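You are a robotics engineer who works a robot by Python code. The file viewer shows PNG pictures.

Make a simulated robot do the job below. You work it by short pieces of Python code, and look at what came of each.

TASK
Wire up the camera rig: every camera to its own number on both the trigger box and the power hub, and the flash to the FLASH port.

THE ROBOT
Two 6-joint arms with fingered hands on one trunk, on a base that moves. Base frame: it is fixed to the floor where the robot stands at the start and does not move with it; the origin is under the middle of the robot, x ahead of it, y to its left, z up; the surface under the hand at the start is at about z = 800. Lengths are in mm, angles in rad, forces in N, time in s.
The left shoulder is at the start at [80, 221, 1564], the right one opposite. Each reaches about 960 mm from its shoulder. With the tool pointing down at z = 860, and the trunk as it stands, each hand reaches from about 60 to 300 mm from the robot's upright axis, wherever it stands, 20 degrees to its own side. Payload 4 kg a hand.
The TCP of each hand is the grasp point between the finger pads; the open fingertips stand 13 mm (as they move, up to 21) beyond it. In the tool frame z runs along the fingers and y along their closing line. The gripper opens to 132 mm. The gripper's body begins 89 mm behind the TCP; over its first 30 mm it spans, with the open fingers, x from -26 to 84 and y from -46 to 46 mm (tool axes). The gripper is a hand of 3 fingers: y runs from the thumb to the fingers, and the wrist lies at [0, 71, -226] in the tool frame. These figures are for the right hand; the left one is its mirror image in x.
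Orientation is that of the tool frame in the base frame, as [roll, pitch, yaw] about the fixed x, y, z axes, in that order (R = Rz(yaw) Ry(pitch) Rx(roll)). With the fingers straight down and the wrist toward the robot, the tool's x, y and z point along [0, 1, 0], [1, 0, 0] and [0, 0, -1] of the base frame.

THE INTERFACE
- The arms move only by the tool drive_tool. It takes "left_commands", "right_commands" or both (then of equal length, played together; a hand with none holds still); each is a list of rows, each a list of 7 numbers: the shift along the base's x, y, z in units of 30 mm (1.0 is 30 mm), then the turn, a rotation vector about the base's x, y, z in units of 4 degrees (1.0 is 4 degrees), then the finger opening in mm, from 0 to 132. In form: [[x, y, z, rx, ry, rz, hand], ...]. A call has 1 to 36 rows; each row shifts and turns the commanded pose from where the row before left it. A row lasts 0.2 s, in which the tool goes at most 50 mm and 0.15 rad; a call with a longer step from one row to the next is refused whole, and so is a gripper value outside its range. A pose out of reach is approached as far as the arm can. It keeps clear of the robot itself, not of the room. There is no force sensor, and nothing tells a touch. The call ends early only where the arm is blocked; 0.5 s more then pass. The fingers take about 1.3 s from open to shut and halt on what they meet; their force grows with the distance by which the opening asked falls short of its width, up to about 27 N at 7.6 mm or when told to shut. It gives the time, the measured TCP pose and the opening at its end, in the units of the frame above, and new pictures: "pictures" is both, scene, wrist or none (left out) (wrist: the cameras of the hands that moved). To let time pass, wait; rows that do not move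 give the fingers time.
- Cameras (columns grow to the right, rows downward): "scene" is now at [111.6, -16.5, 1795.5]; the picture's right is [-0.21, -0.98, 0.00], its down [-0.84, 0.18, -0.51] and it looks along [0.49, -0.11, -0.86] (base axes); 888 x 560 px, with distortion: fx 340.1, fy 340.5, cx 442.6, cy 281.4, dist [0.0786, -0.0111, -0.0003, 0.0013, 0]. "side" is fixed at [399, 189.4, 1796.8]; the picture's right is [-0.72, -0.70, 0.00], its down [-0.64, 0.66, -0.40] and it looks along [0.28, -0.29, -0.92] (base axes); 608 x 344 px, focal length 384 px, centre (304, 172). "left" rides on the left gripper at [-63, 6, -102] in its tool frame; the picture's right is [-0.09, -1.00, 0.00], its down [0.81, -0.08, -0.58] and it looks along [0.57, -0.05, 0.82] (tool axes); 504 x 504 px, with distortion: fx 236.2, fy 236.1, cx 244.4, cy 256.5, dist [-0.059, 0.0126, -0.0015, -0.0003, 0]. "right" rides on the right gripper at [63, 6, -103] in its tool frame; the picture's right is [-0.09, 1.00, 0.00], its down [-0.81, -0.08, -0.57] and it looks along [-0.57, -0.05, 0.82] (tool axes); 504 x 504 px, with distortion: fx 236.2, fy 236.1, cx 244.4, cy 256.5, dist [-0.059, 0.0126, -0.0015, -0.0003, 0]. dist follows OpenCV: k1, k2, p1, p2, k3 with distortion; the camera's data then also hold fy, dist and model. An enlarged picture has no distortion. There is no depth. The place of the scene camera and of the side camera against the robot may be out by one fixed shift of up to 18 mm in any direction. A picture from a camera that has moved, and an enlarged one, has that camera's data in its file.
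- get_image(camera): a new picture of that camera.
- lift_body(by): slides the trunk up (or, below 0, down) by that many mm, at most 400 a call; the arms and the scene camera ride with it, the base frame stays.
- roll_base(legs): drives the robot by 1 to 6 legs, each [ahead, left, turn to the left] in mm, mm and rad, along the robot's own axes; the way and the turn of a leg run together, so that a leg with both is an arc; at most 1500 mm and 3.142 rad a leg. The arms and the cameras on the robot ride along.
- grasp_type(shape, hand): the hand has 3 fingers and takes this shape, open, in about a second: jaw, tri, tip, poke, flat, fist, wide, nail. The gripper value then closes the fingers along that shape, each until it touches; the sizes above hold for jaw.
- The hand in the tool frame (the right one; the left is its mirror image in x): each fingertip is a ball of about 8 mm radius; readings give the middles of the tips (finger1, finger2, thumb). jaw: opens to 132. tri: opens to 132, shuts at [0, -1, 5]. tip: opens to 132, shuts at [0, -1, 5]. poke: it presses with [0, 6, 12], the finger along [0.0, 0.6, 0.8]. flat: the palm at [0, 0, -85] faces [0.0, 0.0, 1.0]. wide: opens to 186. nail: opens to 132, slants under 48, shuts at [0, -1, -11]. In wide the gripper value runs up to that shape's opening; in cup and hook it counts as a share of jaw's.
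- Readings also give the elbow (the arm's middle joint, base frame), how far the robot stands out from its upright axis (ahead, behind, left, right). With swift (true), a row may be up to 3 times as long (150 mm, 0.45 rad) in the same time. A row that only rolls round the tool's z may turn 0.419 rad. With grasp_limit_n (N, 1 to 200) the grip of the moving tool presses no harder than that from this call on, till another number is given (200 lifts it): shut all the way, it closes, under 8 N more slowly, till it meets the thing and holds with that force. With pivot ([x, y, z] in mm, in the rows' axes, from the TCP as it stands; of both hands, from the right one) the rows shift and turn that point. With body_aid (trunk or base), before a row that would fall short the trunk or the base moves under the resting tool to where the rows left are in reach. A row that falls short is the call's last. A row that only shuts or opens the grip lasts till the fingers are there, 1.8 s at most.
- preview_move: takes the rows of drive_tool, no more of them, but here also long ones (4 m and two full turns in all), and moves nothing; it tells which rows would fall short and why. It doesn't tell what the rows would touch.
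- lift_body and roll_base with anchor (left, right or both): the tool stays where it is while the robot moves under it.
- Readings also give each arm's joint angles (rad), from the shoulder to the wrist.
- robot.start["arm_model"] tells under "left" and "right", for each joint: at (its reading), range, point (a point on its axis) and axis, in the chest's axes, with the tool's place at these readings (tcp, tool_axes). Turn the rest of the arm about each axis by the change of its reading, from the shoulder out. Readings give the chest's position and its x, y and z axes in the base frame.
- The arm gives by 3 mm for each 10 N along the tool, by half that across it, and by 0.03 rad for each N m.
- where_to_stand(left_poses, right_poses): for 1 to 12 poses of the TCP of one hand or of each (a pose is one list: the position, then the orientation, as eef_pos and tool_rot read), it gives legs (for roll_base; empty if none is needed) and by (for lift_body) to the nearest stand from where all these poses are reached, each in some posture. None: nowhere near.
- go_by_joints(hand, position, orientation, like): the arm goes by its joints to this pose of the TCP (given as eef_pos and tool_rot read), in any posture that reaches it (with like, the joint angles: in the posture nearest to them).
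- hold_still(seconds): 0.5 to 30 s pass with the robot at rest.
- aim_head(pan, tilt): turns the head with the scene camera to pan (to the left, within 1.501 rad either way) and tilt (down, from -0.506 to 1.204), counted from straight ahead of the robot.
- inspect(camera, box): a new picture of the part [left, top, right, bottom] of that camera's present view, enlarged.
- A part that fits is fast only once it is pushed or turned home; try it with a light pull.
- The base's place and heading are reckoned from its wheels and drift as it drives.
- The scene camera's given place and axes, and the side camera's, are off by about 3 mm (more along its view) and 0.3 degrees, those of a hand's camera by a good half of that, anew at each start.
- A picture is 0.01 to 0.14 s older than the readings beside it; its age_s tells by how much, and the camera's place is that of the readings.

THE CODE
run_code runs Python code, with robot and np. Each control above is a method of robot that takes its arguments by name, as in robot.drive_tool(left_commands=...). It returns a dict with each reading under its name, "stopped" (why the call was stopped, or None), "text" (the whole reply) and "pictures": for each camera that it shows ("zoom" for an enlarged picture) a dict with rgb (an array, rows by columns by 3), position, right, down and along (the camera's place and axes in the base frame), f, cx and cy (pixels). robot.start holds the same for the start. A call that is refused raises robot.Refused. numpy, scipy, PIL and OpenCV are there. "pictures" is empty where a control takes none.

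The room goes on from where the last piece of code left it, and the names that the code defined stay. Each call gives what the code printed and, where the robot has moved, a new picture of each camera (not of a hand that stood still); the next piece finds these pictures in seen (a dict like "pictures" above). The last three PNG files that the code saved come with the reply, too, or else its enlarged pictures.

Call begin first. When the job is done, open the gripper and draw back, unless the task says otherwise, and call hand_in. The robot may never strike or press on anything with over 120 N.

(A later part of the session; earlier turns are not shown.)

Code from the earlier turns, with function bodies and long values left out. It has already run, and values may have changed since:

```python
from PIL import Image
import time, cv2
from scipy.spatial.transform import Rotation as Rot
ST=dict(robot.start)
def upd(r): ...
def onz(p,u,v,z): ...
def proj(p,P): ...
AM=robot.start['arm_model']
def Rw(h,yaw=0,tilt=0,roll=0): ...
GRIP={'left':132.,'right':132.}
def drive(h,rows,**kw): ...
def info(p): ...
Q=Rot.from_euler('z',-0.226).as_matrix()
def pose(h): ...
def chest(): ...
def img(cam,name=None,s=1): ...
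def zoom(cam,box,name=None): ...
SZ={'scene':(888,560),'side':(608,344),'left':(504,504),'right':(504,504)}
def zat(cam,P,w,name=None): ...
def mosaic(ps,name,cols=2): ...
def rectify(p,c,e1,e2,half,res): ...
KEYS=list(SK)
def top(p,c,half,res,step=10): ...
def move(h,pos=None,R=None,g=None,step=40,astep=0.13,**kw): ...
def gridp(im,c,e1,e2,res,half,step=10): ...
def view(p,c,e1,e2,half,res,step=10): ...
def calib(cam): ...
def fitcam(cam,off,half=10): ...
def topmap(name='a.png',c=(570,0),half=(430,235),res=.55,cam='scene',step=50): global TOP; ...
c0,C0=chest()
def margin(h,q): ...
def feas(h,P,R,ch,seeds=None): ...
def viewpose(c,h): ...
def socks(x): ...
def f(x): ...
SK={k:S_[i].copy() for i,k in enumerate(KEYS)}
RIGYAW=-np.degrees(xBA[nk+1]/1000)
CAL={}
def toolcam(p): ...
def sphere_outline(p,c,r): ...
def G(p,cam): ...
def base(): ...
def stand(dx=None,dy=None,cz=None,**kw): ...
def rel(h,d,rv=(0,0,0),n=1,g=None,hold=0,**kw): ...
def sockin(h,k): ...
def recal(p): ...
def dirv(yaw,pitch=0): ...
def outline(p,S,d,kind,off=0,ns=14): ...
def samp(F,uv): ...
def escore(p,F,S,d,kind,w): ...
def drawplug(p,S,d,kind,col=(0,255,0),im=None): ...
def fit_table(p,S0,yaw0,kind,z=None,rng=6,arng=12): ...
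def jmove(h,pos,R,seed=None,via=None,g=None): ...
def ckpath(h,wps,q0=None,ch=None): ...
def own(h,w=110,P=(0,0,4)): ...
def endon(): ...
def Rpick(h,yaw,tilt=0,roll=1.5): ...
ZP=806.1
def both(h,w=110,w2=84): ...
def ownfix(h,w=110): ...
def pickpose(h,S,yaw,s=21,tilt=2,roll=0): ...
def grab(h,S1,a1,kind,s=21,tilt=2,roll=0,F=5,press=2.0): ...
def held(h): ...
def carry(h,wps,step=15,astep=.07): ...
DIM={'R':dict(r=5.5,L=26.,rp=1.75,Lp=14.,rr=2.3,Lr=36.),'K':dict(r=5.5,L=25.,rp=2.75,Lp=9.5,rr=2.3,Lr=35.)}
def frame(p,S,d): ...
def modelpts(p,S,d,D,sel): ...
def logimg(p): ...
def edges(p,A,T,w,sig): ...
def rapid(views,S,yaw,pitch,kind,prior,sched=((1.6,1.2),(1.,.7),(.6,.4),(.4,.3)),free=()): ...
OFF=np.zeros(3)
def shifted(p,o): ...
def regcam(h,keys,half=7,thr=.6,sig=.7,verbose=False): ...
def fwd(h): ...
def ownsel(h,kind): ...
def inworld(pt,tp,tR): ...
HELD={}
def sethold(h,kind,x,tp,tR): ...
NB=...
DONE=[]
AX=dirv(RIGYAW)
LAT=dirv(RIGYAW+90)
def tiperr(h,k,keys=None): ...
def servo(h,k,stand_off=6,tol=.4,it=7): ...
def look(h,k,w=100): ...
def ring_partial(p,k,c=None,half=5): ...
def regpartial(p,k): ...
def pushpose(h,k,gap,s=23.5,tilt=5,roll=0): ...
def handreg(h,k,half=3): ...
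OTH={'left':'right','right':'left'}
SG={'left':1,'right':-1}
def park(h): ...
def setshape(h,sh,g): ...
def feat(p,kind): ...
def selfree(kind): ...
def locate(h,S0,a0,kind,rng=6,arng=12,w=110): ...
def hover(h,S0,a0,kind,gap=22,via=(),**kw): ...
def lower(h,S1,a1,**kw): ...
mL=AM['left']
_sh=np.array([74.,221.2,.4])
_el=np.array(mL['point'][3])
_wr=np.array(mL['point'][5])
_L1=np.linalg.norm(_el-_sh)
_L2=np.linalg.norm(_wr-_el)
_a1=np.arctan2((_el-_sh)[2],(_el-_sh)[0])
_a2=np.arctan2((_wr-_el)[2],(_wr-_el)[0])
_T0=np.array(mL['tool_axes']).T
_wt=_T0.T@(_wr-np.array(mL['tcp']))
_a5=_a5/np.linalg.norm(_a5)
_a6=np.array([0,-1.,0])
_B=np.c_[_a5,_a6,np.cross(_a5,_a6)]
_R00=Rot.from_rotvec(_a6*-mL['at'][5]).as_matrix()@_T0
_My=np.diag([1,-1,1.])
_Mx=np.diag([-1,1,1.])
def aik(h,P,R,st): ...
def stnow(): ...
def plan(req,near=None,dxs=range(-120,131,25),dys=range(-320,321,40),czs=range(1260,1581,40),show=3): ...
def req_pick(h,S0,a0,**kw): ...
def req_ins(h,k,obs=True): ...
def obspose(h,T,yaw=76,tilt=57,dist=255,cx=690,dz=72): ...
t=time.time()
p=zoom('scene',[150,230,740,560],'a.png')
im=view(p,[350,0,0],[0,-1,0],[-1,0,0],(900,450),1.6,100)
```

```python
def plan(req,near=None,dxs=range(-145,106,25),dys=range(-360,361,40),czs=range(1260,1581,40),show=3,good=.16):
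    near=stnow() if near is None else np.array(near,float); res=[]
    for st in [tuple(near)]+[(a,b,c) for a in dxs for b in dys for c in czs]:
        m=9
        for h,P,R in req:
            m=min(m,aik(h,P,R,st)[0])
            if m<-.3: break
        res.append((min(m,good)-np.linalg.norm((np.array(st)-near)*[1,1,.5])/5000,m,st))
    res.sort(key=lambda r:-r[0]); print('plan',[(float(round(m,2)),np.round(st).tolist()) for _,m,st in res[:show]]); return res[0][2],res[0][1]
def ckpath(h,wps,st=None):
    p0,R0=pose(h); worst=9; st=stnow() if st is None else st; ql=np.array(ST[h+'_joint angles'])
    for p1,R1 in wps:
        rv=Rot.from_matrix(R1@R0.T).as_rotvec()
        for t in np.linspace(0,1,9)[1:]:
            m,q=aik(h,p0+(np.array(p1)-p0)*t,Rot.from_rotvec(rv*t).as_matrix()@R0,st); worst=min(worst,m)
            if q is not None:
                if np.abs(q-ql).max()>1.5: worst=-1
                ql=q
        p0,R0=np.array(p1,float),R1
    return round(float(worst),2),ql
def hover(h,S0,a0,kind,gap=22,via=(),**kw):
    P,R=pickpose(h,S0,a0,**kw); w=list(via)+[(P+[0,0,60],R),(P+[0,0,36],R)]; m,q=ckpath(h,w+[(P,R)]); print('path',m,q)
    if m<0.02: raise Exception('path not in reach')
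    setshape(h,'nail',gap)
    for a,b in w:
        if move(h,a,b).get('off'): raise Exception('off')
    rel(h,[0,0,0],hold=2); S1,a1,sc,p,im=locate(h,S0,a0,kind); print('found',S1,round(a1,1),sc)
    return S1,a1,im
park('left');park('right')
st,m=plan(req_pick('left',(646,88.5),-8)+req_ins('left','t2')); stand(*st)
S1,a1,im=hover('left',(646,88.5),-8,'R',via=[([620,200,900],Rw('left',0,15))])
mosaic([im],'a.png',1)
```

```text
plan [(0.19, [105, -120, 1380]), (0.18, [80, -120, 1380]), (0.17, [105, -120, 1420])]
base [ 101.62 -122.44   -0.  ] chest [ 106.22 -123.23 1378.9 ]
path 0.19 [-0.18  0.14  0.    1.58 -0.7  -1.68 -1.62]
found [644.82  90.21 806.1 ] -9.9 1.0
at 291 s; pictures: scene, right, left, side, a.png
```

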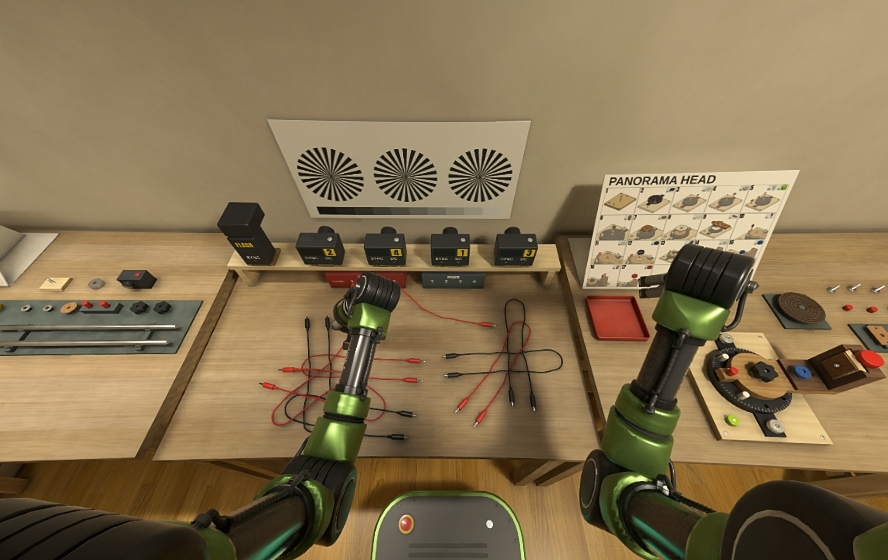

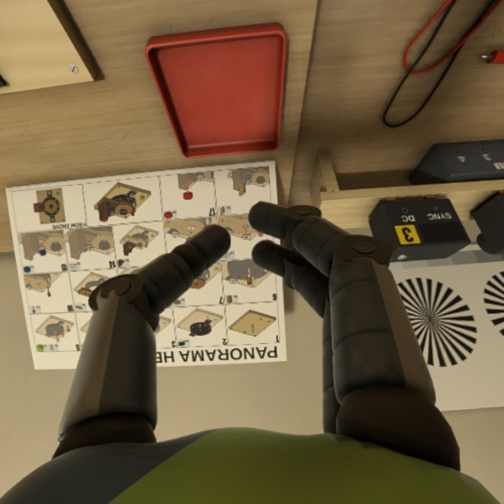

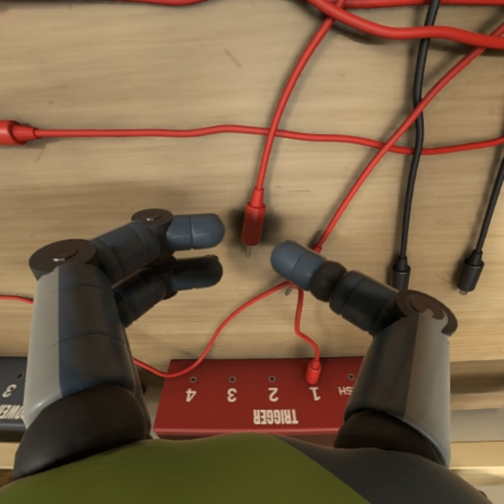

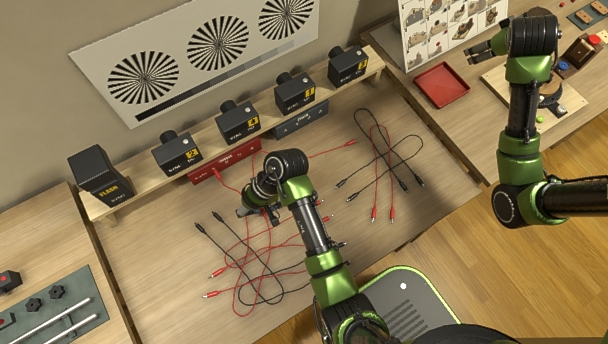

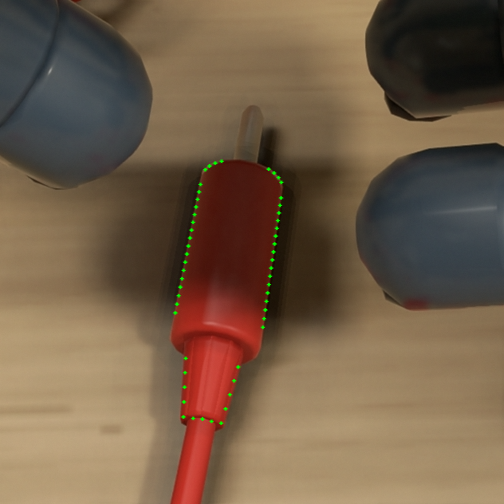

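```python
def rollfor(h,k):
    """lift the two-finger side when the neighbour on that side is plugged"""
    fs=[n for n in NB[k] if n in DONE and (SK[n][1]-SK[k][1])*SG[h]<0]; ts=[n for n in NB[k] if n in DONE and (SK[n][1]-SK[k][1])*SG[h]>0]
    return (-SG[h]*(7 if ts else 11) if fs else 0),(-SG[h]*(3 if ts else 6) if fs else (SG[h]*3 if ts else 0))
def stagepose(h,k,back=62,up=12):
    return SK[k]-OFF-(back+36)*AX+[0,0,up-7],Rw(h,RIGYAW-2.5*SG[h],3,rollfor(h,k)[0])
def near_rings(k,side=0,n=3):
    c=[q for q in KEYS if q not in DONE and abs(SK[q][2]-SK[k][2])<5 and abs(SK[q][1]-SK[k][1])<135 and (SK[q][1]-SK[k][1])*side>=-45]
    return sorted(c,key=lambda q:abs(SK[q][1]-SK[k][1]))[:n]
def observer(h,k,**kw):
    o=OTH[h]; P,R=obspose(o,SK[k]-OFF,**kw); w=[(P+[-70,SG[o]*70,55],Rw(o,-SG[o]*50,42)),(P,R)]; m,q=ckpath(o,w); print('obs path',m)
    if m<0.0: raise Exception('observer out of reach')
    if ST[o+'_shape']!='jaw': setshape(o,'jaw',10)
    for a,b in w: move(o,a,b,g=10)
    rel(o,[0,0,0],hold=2)
def unobserve(h):
    o=OTH[h]; move(o,pose(o)[0]+[-70,SG[o]*70,55],Rw(o,-SG[o]*50,42)); park(o)
def measure(h,k,kind,useobs=True):
    global OFF
    o=OTH[h]; o1,k1=regcam(h,near_rings(k),half=11,sig=3); print('own reg',o1,k1)
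    if k1: OFF=np.array([o1[0],o1[1],0.])*.8+OFF*.2
    o1,k1=regcam(h,near_rings(k))
    pt=ownfix(h,120); p=zoom(h,[200,200,300,300]); tp,tR=p['tp']+o1,p['tR']; V=[(inworld(pt,tp,tR),ownsel(h,kind))]
    S0=tp+tR@(fwd(h)*22+[0,-.6,-6]); d0=tR@(fwd(h)+[0,-.04,0]); y0,p0=np.degrees([np.arctan2(d0[1],d0[0]),np.arcsin(d0[2])])
    x,q,ims=rapid(V,S0,y0,p0,kind,[2.5,2,.6,4,3],sched=((2.4,1.8),(1.6,1.2),(1.,.7),(.5,.35))); print('own',tR.T@(x[:3]-tp),x[3:],round(q,2))
    if useobs:
        o2,k2=regcam(o,near_rings(k,SG[o]),thr=.5); print('obs reg',o2,k2); Lp=DIM[kind]['Lp']
        V.append((shifted(zat(o,x[:3]-OFF+2*AX,84),o2),[('tip',),('pin',Lp-7.5,Lp-3)]))
        x,q,ims=rapid(V,x[:3],x[3],x[4],kind,[2,2,2,4,4]); print('both',tR.T@(x[:3]-tp),x[3:],round(q,2))
    sethold(h,kind,x,tp,tR); return ims
lower('left',S1,a1); gi=grab('left',S1,a1,'R',s=22)
P,R=stagepose('left','t2'); ok=carry('left',[(pose('left')[0]+[0,0,20],pose('left')[1]),(P,R)])
if ok:
    observer('left','t2'); ims=measure('left','t2','R'); mosaic([gi[2]]+ims,'a.png',3)
```

```text
grab [644.36  90.62 806.1 ] -9.7 0.93 [ -1.63   2.54 -10.86] [ 0.05 -0.19 -0.15]
grab [644.47  91.59 806.1 ] -9.8 1.0 [ 0.    0.55 -4.13] [0.03 0.12 0.1 ]
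down [624.14  93.84 797.1 ]
gap 6.9 [[-11.3, 9.6, -11.6], [13.2, 10.4, -10.7], [-0.5, -12.0, -12.9]]
path (0.27, array([-0.12,  0.35,  0.  ,  1.38, -0.71, -1.69, -1.59]))
[623.44  93.79 833.7 ] 6.9
[701.11 108.98 828.5 ] 6.8
obs path 0.18
own reg [ 1.   -0.49  0.47] ['t2', 't3', 'tF']
own [23.08 -0.74 -6.26] [-0.42  3.41] 0.98
obs reg [-0.12 -0.6  -0.09] ['t2', 't3', 't4']
both [22.62 -0.68 -6.87] [-0.49  3.11] 0.94
at 308 s; pictures: scene, right, left, side, a.png
```

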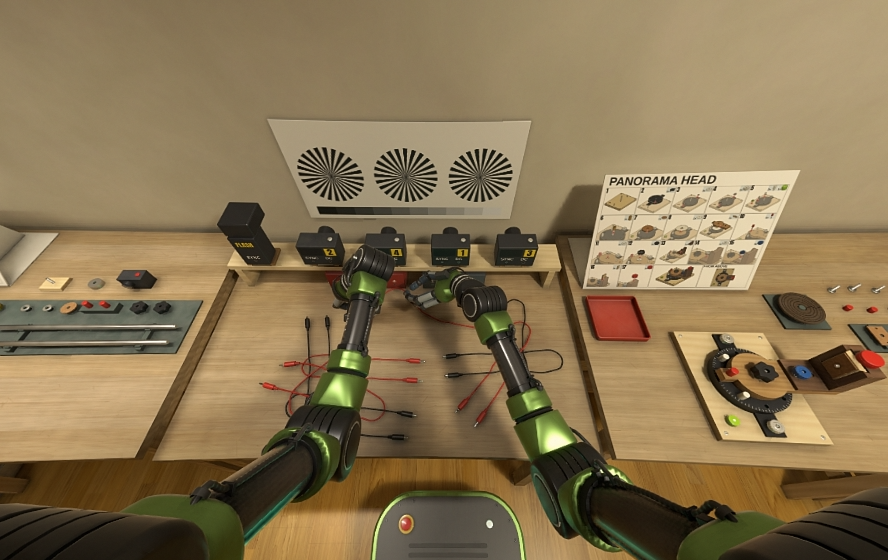

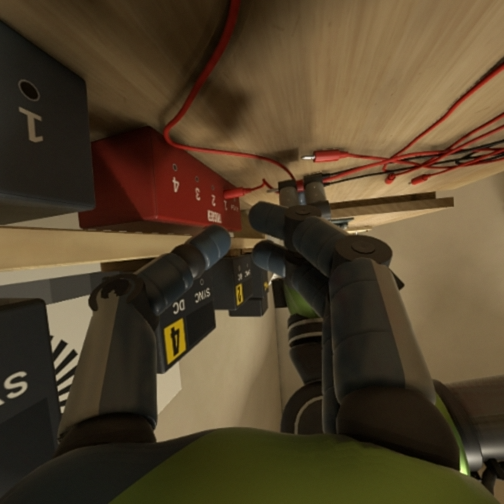

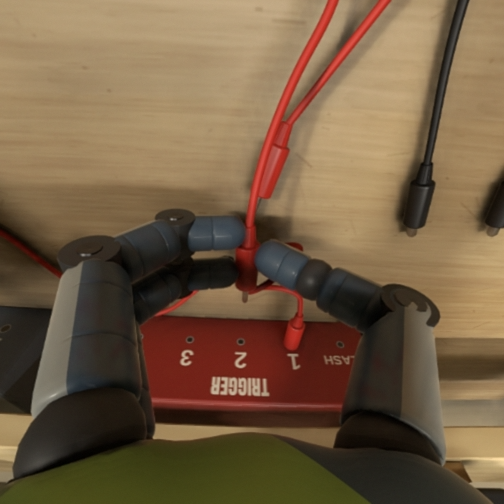

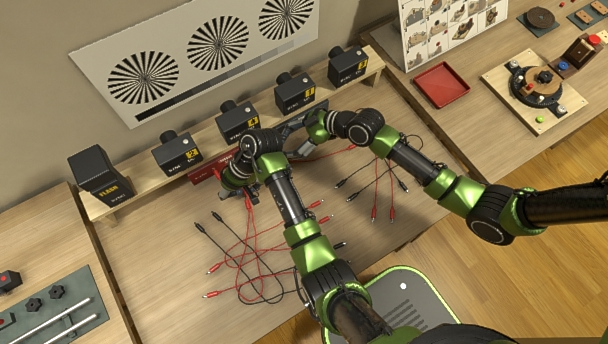

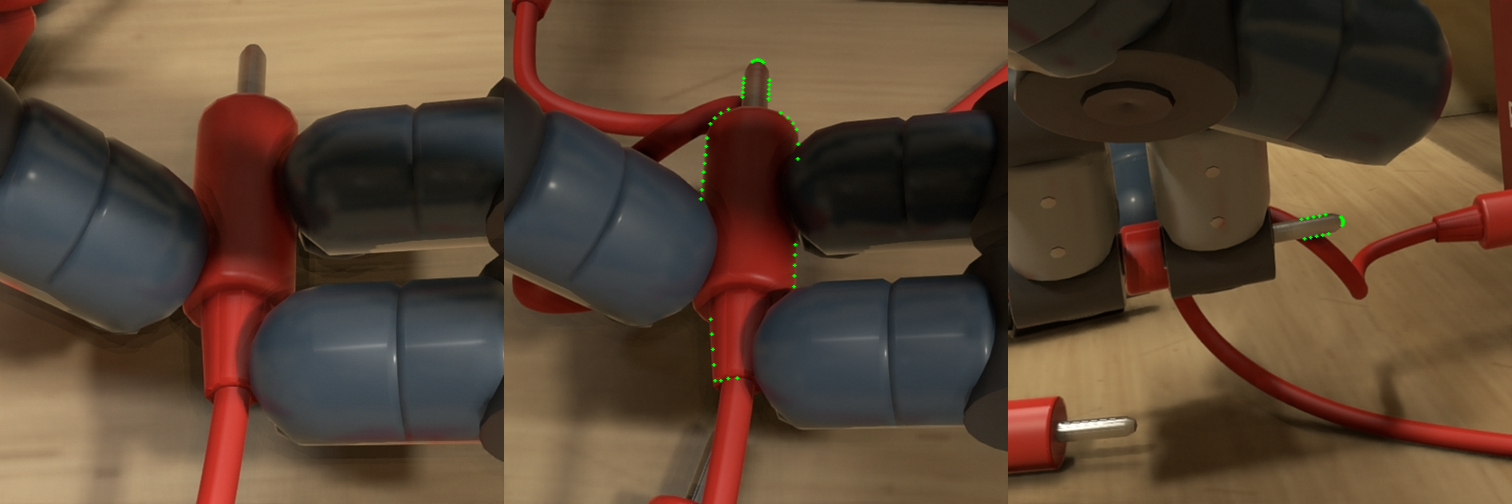

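```python
def align(h,k,pitch=.7,hop=20):
    e,a,ks,tp,tR=tiperr(h,k); rv=np.array([0,-(pitch-a[1]),RIGYAW-a[0]]); print('align',e,a,rv)
    H=HELD[h]; arm=tR@(H['S']+DIM[H['kind']]['Lp']*H['d']); dT=np.cross(np.radians(rv),arm)
    if hop-e[2]>3: rel(h,[0,0,hop-e[2]],n=2); e[2]=hop
    rel(h,(-9-e[0])*AX-e[1]*LAT-dT,rv,n=5); rel(h,[0,0,-e[2]],n=3,hold=3)
    return servo(h,k)
def start(h,k,depth=None):
    kind=HELD[h]['kind']; depth=depth or (7.5 if kind=='R' else 6.5); e=tiperr(h,k)[0]; ims=[ownup(h)]; x0=pose(h)[0]
    rel(h,(2.2-e[0])*AX-.7*(e[1]*LAT+[0,0,e[2]]),n=5,hold=2); ims.append(ownup(h))
    rel(h,[0,0,0],g=0,grasp_limit_n=15,hold=3)
    rel(h,(depth-2.2+1.5)*AX,n=6,hold=3); print('nominal depth',e[0]+(pose(h)[0]-x0)@AX,'gap',ST[h+'_finger_gap']); ims.append(ownup(h))
    return ims
def ownup(h): return toolcam(zoom(h,[194,175,324,305]))
def letgo(h,g=18,back=1.5):
    rel(h,-back*AX,hold=1); rel(h,[0,0,0],g=g,hold=2); rel(h,-4*AX,n=1); rel(h,[0,0,22]-6*AX,n=3); rel(h,[0,0,10]-28*AX,n=2,hold=3)
def seat(h,k,kind,gap0,useobs=True):
    o=OTH[h]; c=SK[k]-OFF-(gap0+16)*AX; rings=[q for q in near_rings(k,0,4) if q!=k]; V=[]
    o1,k1=regcam(h,rings) if rings else (OFF,[]); V.append((shifted(zat(h,c,100),o1),selfree(kind))); k2=None
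    if useobs:
        rings=[q for q in near_rings(k,SG[o],4) if q!=k]; o2,k2=regcam(o,rings,thr=.5) if rings else (OFF,[]); V.append((shifted(zat(o,c,84),o2),selfree(kind)))
    best=None
    for g0 in (gap0,gap0+3,gap0-3):
        if g0<-1: continue
        r=rapid(V,SK[k]-g0*AX,RIGYAW,1,kind,[4,1,.7,4,4],sched=((2.4,1.8),(1.6,1.2),(1.,.7),(.5,.35)))
        sc=sum(float(np.mean(np.minimum(edges(p,*modelpts(p,r[0][:3],dirv(*r[0][3:5]),DIM[kind],sel)[:2],.2,1)[3],1))) for p,sel in V)
        if best is None or sc>best[0]: best=(sc,r)
    x,q,ims=best[1]; e=x[:3]-SK[k]; gap=-(e@AX); print('seat',k,'gap %.1f'%gap,'lat %.1f z %.1f'%(e@LAT,e[2]),'angles',x[3:],'q %.2f'%q,k1,k2)
    return gap,x,ims
ok=align('left','t2')
if ok:
    ims=start('left','t2'); letgo('left'); gap,xs,im2=seat('left','t2','R',6.5); mosaic(ims+im2,'a.png',3)
else: mosaic(look('left','t2'),'a.png')
```

```text
align [-62.48  -0.07  13.25] [-0.49  3.11] [ 0.    2.41 -0.31]
servo [-9.34 -0.1  -0.51] [-0.87  0.8 ] ['t2', 't3']
servo [-6.32  0.19 -0.28] [-0.89  0.8 ] ['t2', 't3']
nominal depth 6.740213981799859 gap 5.2
seat t2 gap 6.7 lat -0.2 z -0.4 angles [-0.57  2.04] q 0.95 ['t3'] ['t3', 't4']
at 325 s; pictures: scene, left, side, a.png
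```

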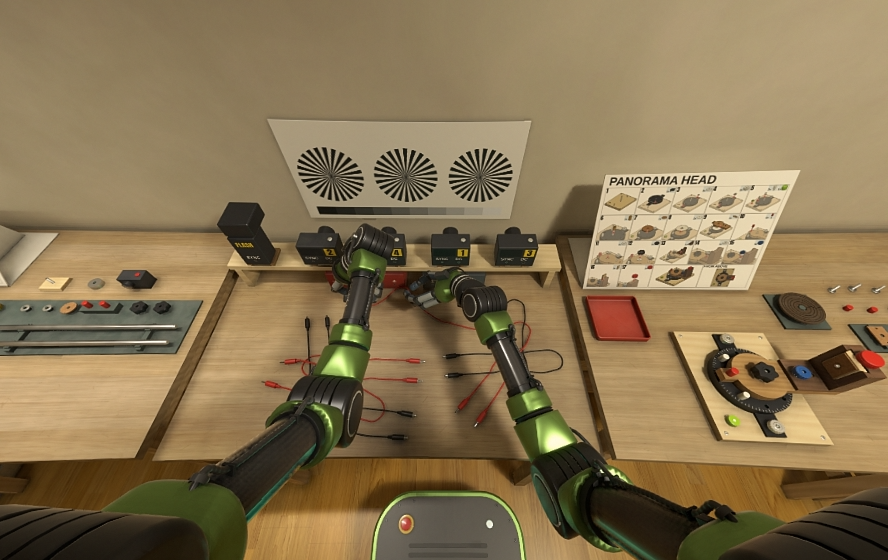

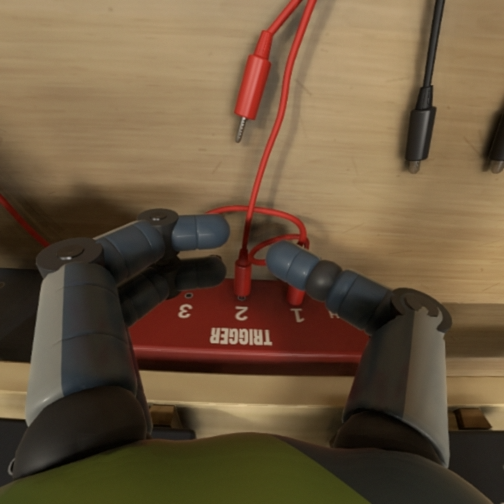

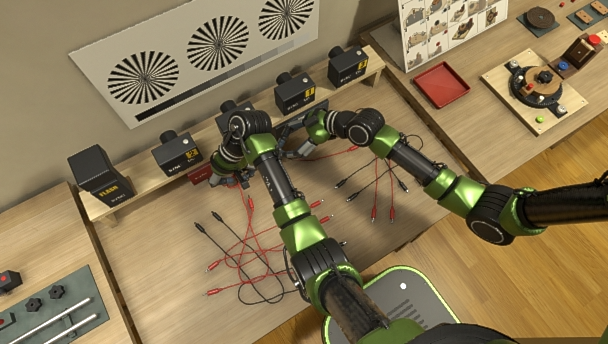

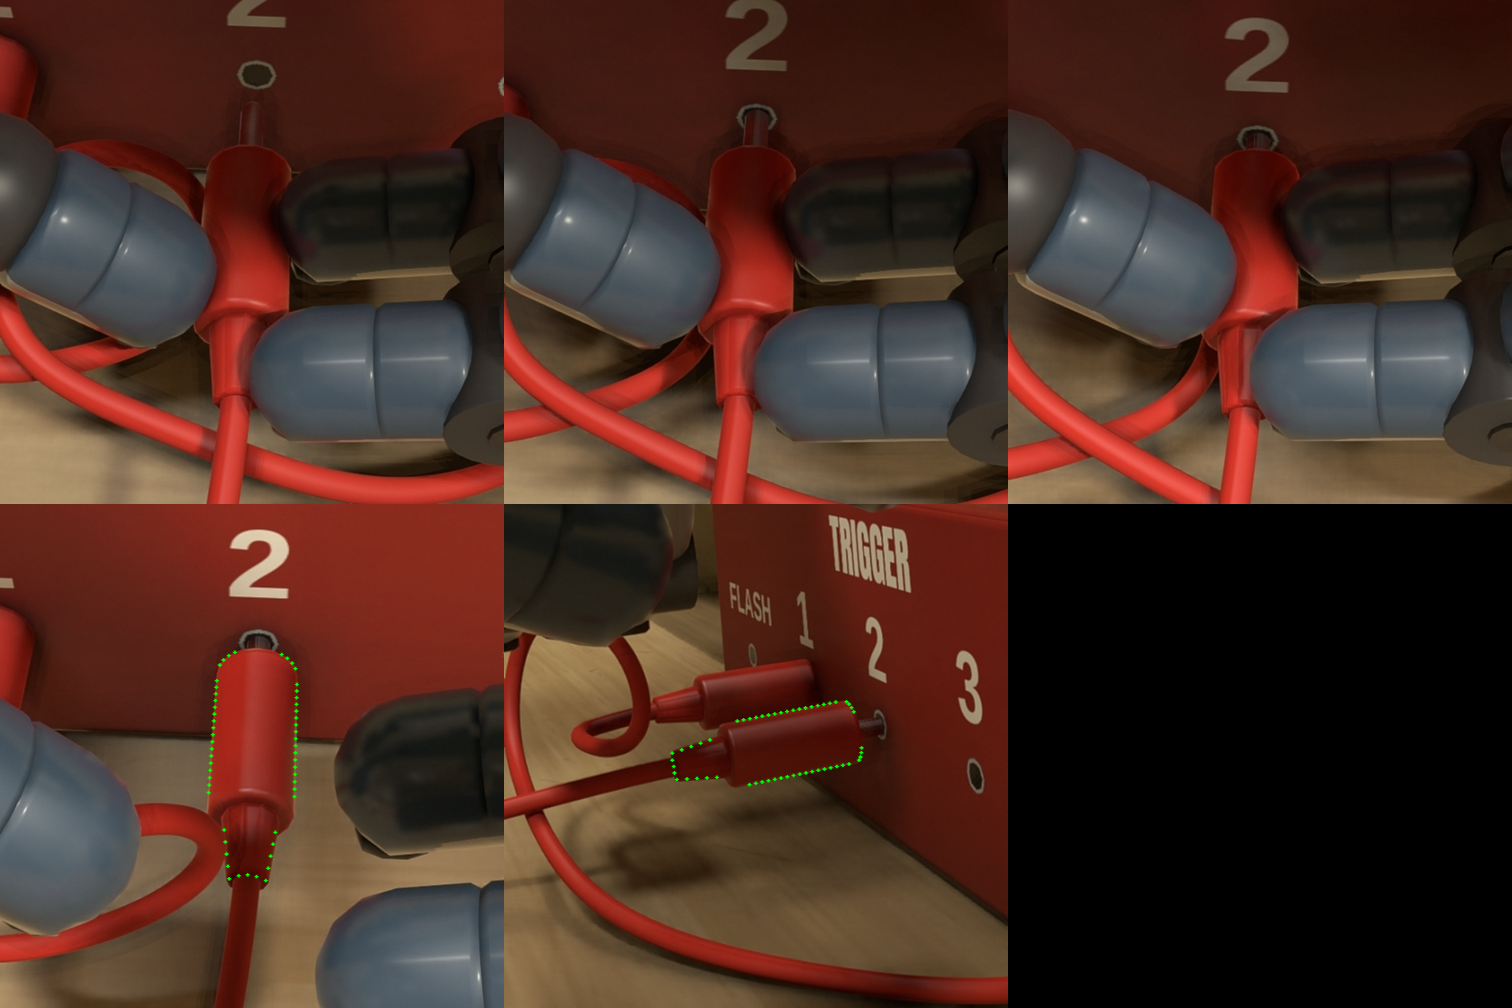

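```python
def handreg(h,k):
    p=shifted(zat(h,SK[k]-OFF,84),OFF); P,s,im=ring_partial(p,k,half=2); d=P-p['position']; d/=np.linalg.norm(d); e=SK[k]-P; e=e-d*(e@d)
    if s<8 or np.linalg.norm(e)>2.2: e=e*0
    return p['tp']+e-OFF,p['tR'],e
def home(h,k,kind,gap,s=None,tilt=5,F=20,extra=5.,g=18):
    s=s or 23.
    if ST[h+'_shape']!='jaw':
        rel(h,[-8,0,25],n=2); setshape(h,'jaw',g)
    R=Rw(h,RIGYAW,tilt,rollfor(h,k)[1]); P=SK[k]-(gap+s)*AX-[0,0,.5]-R@[0,-.5,4.4]-OFF
    move(h,P+[-3,0,24],R,g=g,step=15); rel(h,[0,0,0],hold=1)
    for i in range(5):
        tp,tR,e=handreg(h,k); d=P-tp
        if i>0 and np.linalg.norm(d)<.9: break
        rel(h,d,n=3 if i==0 else 1,hold=3)
    print('regrip error',d,e); ims=[]
    rel(h,[0,0,0],g=0,grasp_limit_n=F,hold=2); ims.append(ownup(h)); x0=pose(h)[0]
    rel(h,(gap+extra-2)*AX,n=int(gap+extra-2),hold=3); a=(pose(h)[0]-x0)@AX
    rel(h,2*AX,n=2,hold=3); b=(pose(h)[0]-x0)@AX; print('pushed',round(a,1),round(b,1),'of',round(gap,1),'finger gap',ST[h+'_finger_gap']); ims.append(ownup(h))
    letgo(h,g=g,back=gap+extra-b-.7)
    return ims
ims=home('left','t2','R',gap); gap,xs,im2=seat('left','t2','R',0); mosaic(ims+im2,'a.png',2)
```

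```text
regrip error [ 0.34 -0.45 -0.52] [-0.17 -0.52 -0.23]
pushed 1.8 4.1 of 6.7 finger gap 5.5
seat t2 gap 3.4 lat 0.7 z -0.4 angles [-0.44  0.58] q 0.96 [] ['t3', 't4']
at 346 s; pictures: scene, left, side, a.png
```

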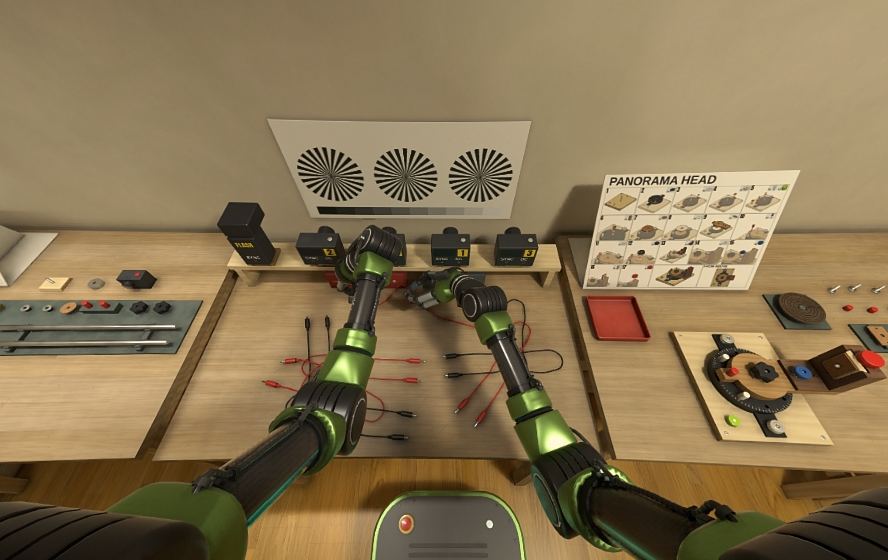

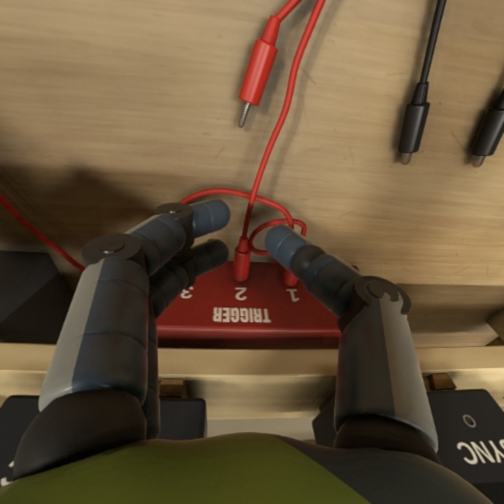

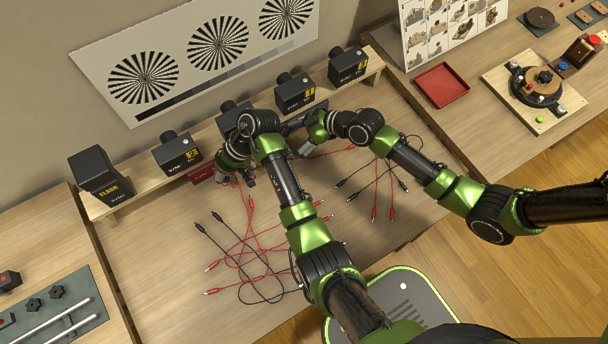

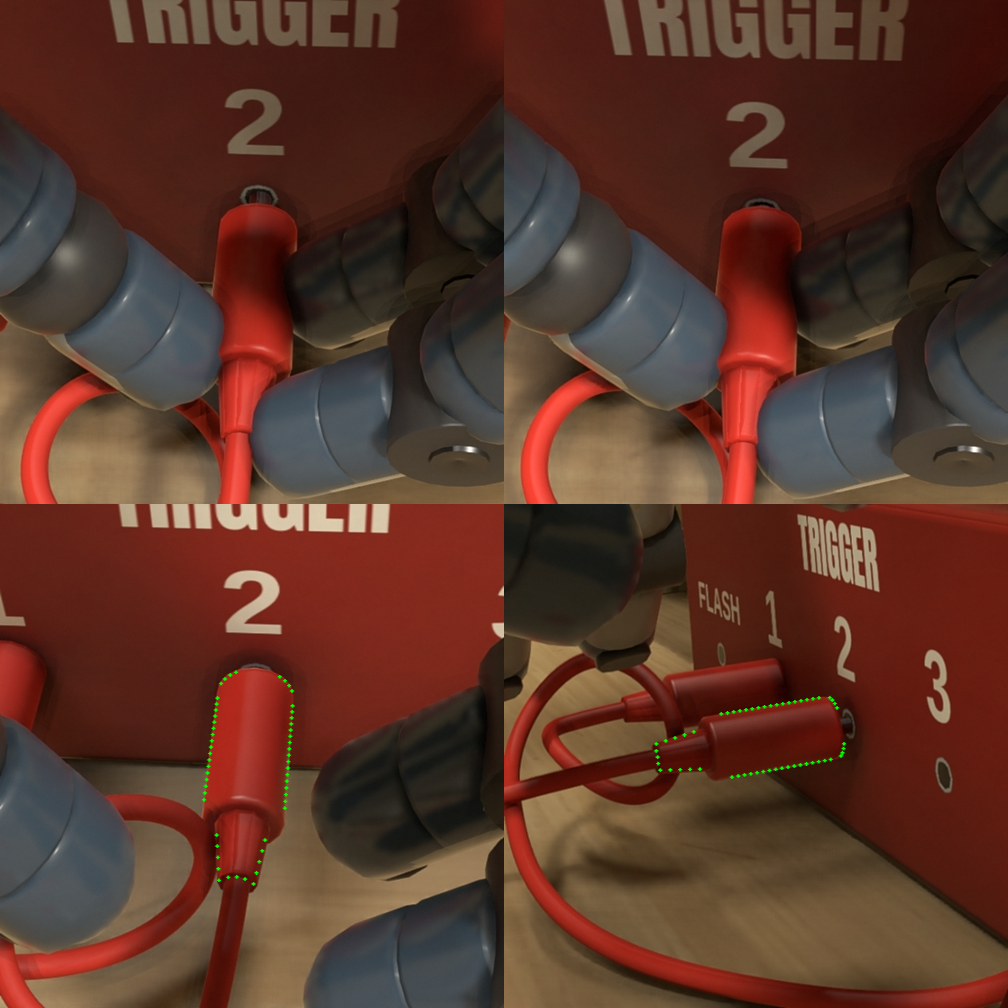

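```python
def tpos(h): return zoom(h,[200,200,300,300])['tp']
def wiggle(h,a=.9):
    ds=[[0,0,a],[0,0,0],[0,0,-2*a],[0,0,0],[0,0,a],[0,a,0],[0,0,0],[0,-2*a,0],[0,0,0],[0,a,0],[0,0,0],[0,0,0],[0,0,0]]
    return drive(h,[list(map(float,np.r_[Q@np.array(d)/30,0,0,0,GRIP[h]])) for d in ds])
def home(h,k,kind,gap,s=23.,tilt=4,F=18,lag=4.,g=18,maxlag=6.5):
    if ST[h+'_shape']!='jaw':
        rel(h,[-8,0,25],n=2); setshape(h,'jaw',g)
    R=Rw(h,RIGYAW,tilt,rollfor(h,k)[1]); P=SK[k]-(gap+s)*AX-[0,0,.2]-R@[0,-.5,4.4]-OFF
    move(h,P+[-3,0,24],R,g=g,step=15); rel(h,[0,0,0],hold=1)
    for i in range(5):
        tp,tR,e=handreg(h,k); d=P-tp
        if i>0 and np.linalg.norm(d)<.9: break
        rel(h,d,n=3 if i==0 else 1,hold=3)
    print('regrip error',d,e); ims=[]
    rel(h,[0,0,0],g=0,grasp_limit_n=F,hold=2); ims.append(ownup(h)); x0=tpos(h); cmd=0; a=0; log=[]
    for i in range(7):
        st=min(a,gap)+min(lag+.6*i,maxlag)-cmd
        if st>.2: rel(h,st*AX,n=max(1,int(st)),hold=2); cmd+=st
        a0=tpos(h)-x0; wiggle(h); a1=tpos(h)-x0; prev_=a; a=a1@AX; log.append((round(cmd,1),a0.round(1).tolist(),a1.round(1).tolist()))
        if a>gap-.5 and (cmd-a>lag-.8) and a-prev_<1.: break
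        if a>gap+1.5: break
    print('push',log,'gap was %.1f'%gap,ST[h+'_finger_gap']); ims.append(ownup(h))
    letgo(h,g=g,back=max(0,cmd-a-.7))
    return ims
ims=home('left','t2','R',gap); gap,xs,im2=seat('left','t2','R',0); mosaic(ims+im2,'a.png',2)
```

```text
regrip error [ 0.45 -0.26  0.43] [-0.64 -0.98 -0.73]
push [(4.0, [0.3, -0.9, -1.6], [0.5, -0.6, -1.8]), (np.float64(5.1), [1.0, 0.4, -1.3], [1.7, -1.0, -0.3]), (np.float64(6.9), [3.1, -0.9, -1.9], [3.2, -1.1, -1.6]), (np.float64(9.0), [4.6, -0.6, -2.1], [4.9, -0.6, -2.3])] gap was 3.4 7.9
seat t2 gap -0.2 lat -0.3 z -0.1 angles [ 0.14 -0.69] q 0.94 [] ['t3', 't4']
at 371 s; pictures: scene, left, side, a.png
```

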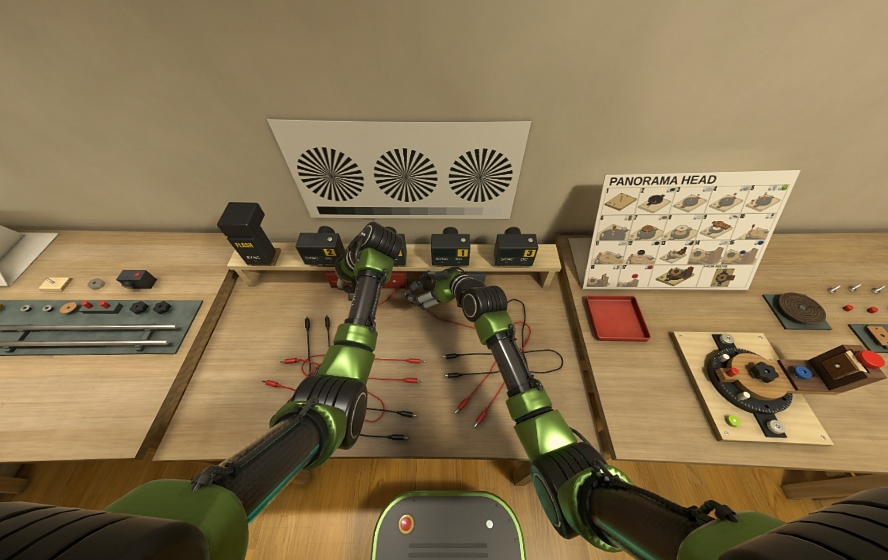

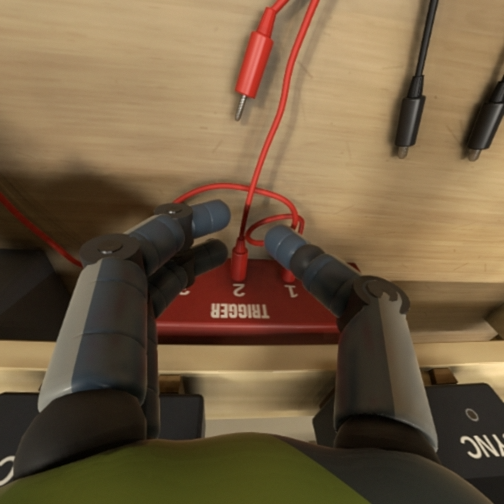

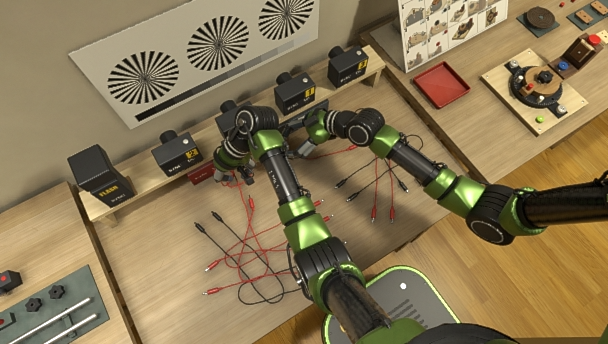

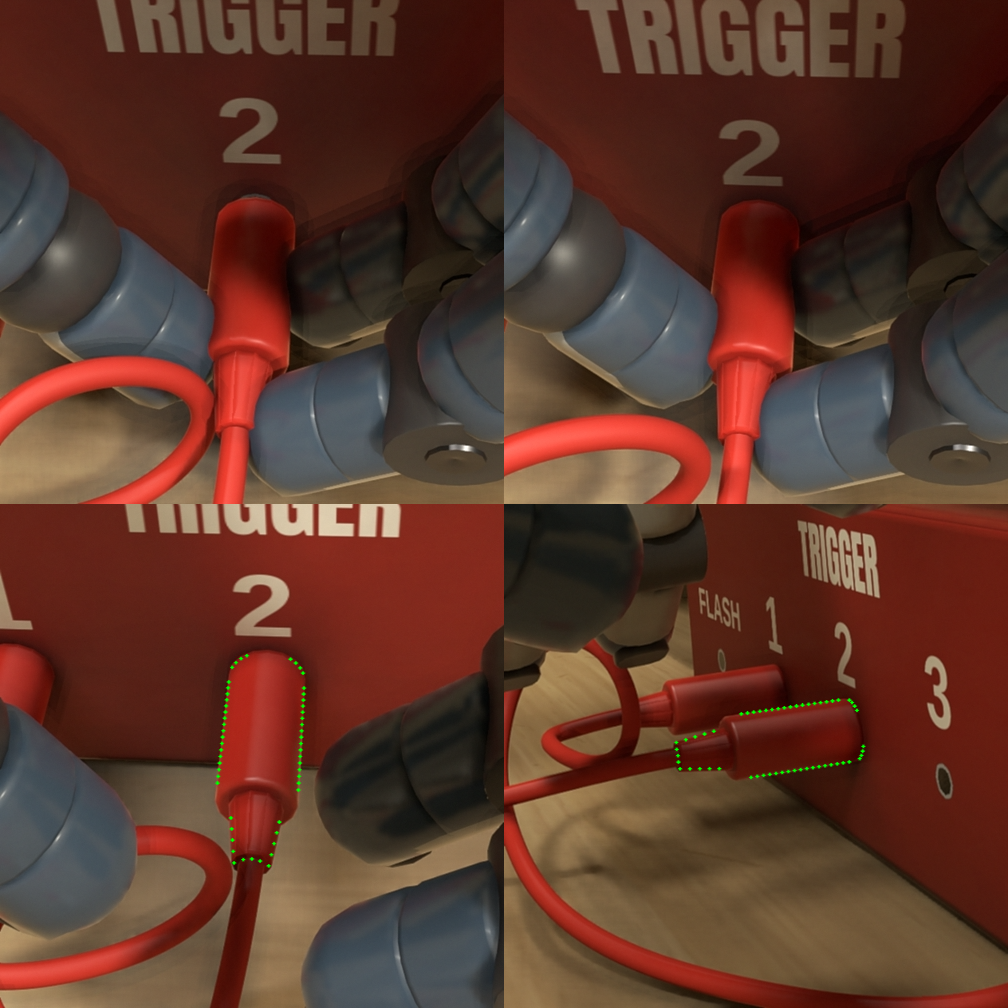

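```python
DONE.append('t2')
def home(h,k,kind,gap,s=23.,tilt=4,F=18,lag=4.,g=18,maxlag=6.5,zc=.3):
    if ST[h+'_shape']!='jaw':
        rel(h,[-8,0,25],n=2); setshape(h,'jaw',g)
    R=Rw(h,RIGYAW,tilt,rollfor(h,k)[1]); P=SK[k]-(gap+s)*AX+[0,0,.3]-R@[0,-.5,4.4]-OFF
    move(h,P+[-3,0,24],R,g=g,step=15); rel(h,[0,0,0],hold=1)
    for i in range(5):
        tp,tR,e=handreg(h,k) if gap>5 else (tpos(h),0,0); d=P-tp
        if i>0 and np.linalg.norm(d)<.9: break
        rel(h,d,n=3 if i==0 else 1,hold=3)
    print('regrip error',d,e); ims=[]; xa=tpos(h)
    rel(h,[0,0,0],g=0,grasp_limit_n=F,hold=2); ims.append(ownup(h)); x0=(tpos(h)+xa)/2; cmd=0; a=0; log=[]; up=0
    for i in range(7):
        L=min(lag+.6*i,maxlag); st=min(a,gap)+L-cmd+(min(2.,max(0,gap-a-1)) if i<3 else 0)
        if st>.2: rel(h,st*AX+[0,0,zc*L-up],n=max(1,int(st)),hold=2); cmd+=st; up=zc*L
        wiggle(h); a1=tpos(h)-x0; prev_=a; a=a1@AX; log.append('%.1f:%s'%(cmd,a1.round(1).tolist()))
        if a>gap-.5 and (cmd-a>lag-.8) and a-prev_<1.: break
        if a>gap+1.2: break
    print('push',' '.join(log),'gap was %.1f'%gap,ST[h+'_finger_gap']); ims.append(ownup(h))
    rel(h,-max(0,cmd-a-.7)*AX-[0,0,up],hold=1); letgo(h,g=g,back=0)
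    return ims
def finish(h,obs=True):
    if obs: unobserve(h)
    move(h,pose(h)[0]+[-60,0,60],Rw(h,0,20)); park(h)
def topmap(name='a.png',c=(575,0),half=(430,230),res=.6,cam='scene',step=50):
    c=np.array([c[0],c[1],ZP]); base_=shifted(img(cam),OFF if cam=='scene' else 0*OFF)
    cs=[c+[a*half[1],b*half[0],0] for a in(-1,1) for b in(-1,1)]; uv=np.array([proj(base_,q) for q in cs])
    W,H=SZ[cam]; lo=np.maximum(uv.min(0),0); hi=np.minimum(uv.max(0),[W,H]); nx=int(np.ceil((hi[0]-lo[0])/(W/4.))); ny=int(np.ceil((hi[1]-lo[1])/(H/4.)))
    out=rectify(base_,c,[0,-1,0],[-1,0,0],half,res)
    for i in range(nx):
        for j in range(ny):
            a=lo+(hi-lo)*[i/nx,j/ny]-3; b=lo+(hi-lo)*[(i+1)/nx,(j+1)/ny]+3
            p=shifted(zoom(cam,[max(a[0],0),max(a[1],0),min(b[0],W),min(b[1],H)]),OFF if cam=='scene' else 0*OFF)
            im=rectify(p,c,[0,-1,0],[-1,0,0],half,res); q=dict(p); q['rgb']=np.full_like(p['rgb'],255)
            m=rectify(q,c,[0,-1,0],[-1,0,0],half,res)[...,0]==255; out[m]=im[m]
    global TOP; TOP=(out.copy(),c,half,res)
    Image.fromarray(gridp(out,c,[0,-1,0],[-1,0,0],res,half,step)).save(name)
def px(u,v):
    out,c,half,res=TOP; return np.array([c[0]+half[1]-v*res,c[1]+half[0]-u*res])
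def plugpx(tip,rear,kind):
    """map pixels of the pin's tip and of the point where the cord leaves -> shoulder, heading"""
    a,b=px(*tip),px(*rear); d=(a-b)/np.linalg.norm(a-b); D=DIM[kind]; S=(a+b)/2+d*(D['Lr']-D['Lp'])/2
    return S-OFF[:2],float(np.degrees(np.arctan2(d[1],d[0])))
finish('left'); topmap(cam='side')
```

```text
at 379 s; pictures: scene, right, left, side, a.png
```

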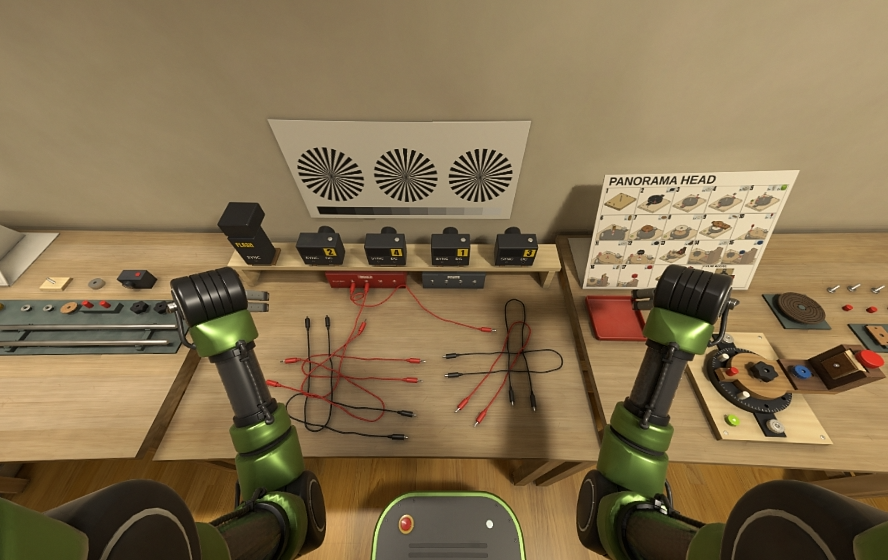

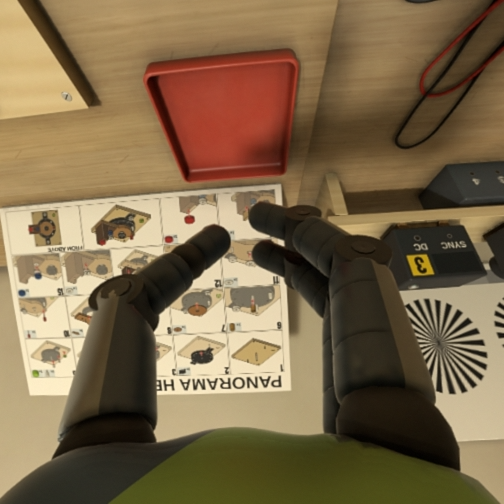

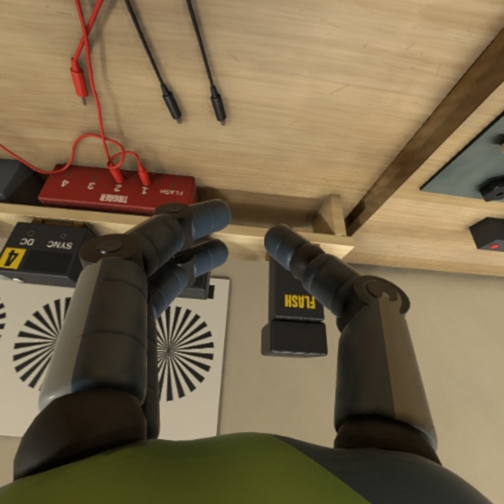

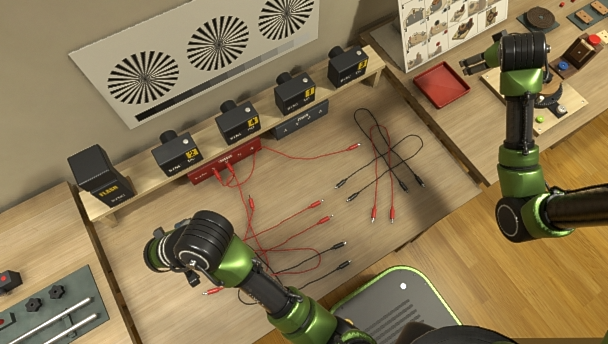

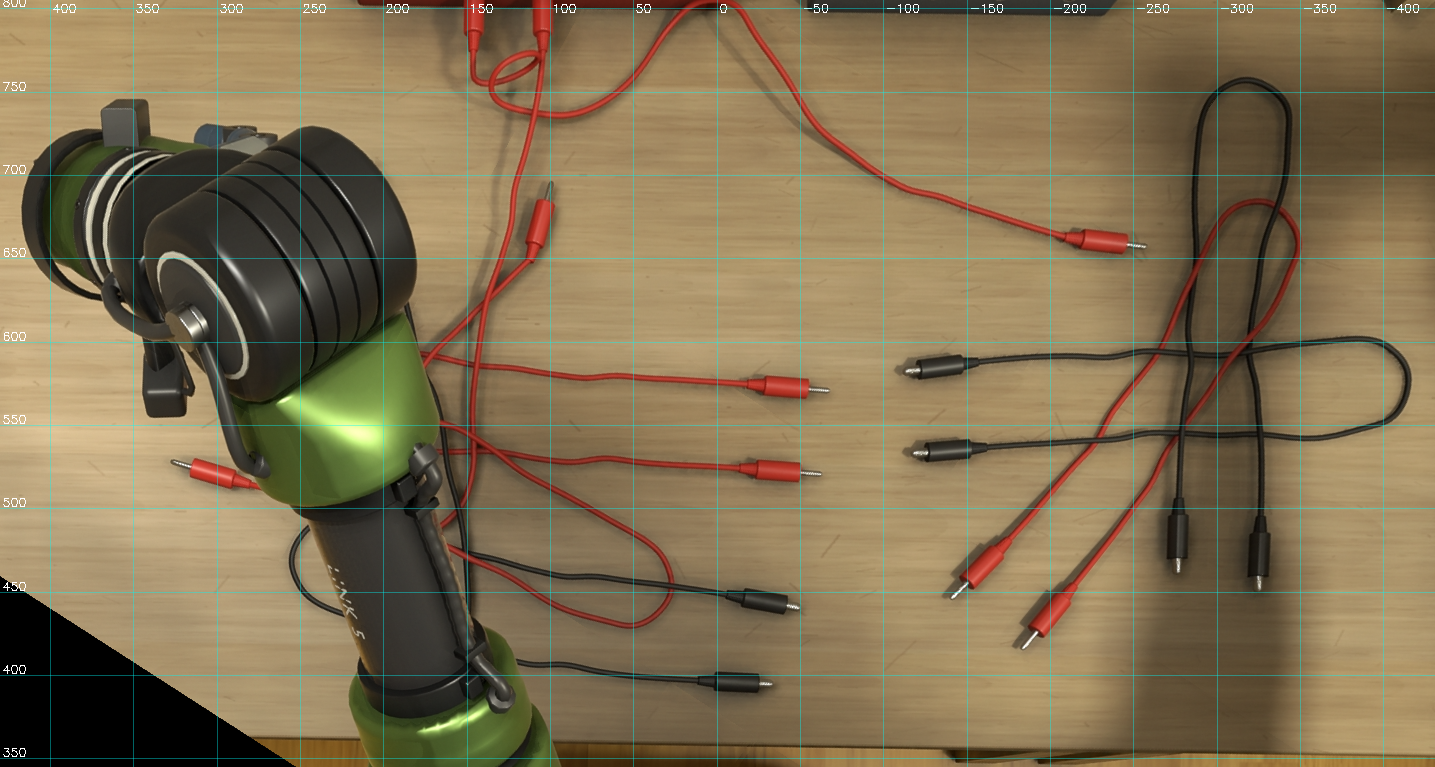

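```python
for h in('left','right'):
    for S0,a0 in(((518,320),72),((554,285),90)):
        print(h,S0,end=' '); plan(req_pick(h,S0,a0)+req_ins(h,'tF'),dys=range(-360,481,40))
        print('   pick only',end=' '); plan(req_pick(h,S0,a0),dys=range(-360,481,40))
topmap()
```

```text
left (518, 320) plan [(-0.01, [105, -320, 1380]), (-0.02, [105, -360, 1340]), (-0.05, [105, -240, 1420])]
   pick only plan [(0.19, [105, -200, 1540]), (0.15, [105, -120, 1580]), (0.15, [105, -80, 1580])]
left (554, 285) plan [(-0.16, [105, -280, 1420]), (-0.2, [105, -200, 1460]), (-0.22, [105, -160, 1460])]
   pick only plan [(0.05, [105, -40, 1580]), (0.05, [105, 0, 1580]), (0.02, [105, -160, 1540])]
right (518, 320) plan [(0.16, [55, 400, 1300]), (0.13, [105, 280, 1380]), (0.16, [30, 440, 1260])]
   pick only plan [(0.16, [-45, 40, 1300]), (0.17, [-45, 40, 1260]), (0.18, [-20, 80, 1380])]
right (554, 285) plan [(0.16, [80, 360, 1340]), (0.13, [105, 280, 1380]), (0.13, [105, 320, 1380])]
   pick only plan [(0.17, [5, 0, 1340]), (0.18, [5, 0, 1300]), (0.18, [5, 0, 1260])]
at 379 s; pictures: a.png
```

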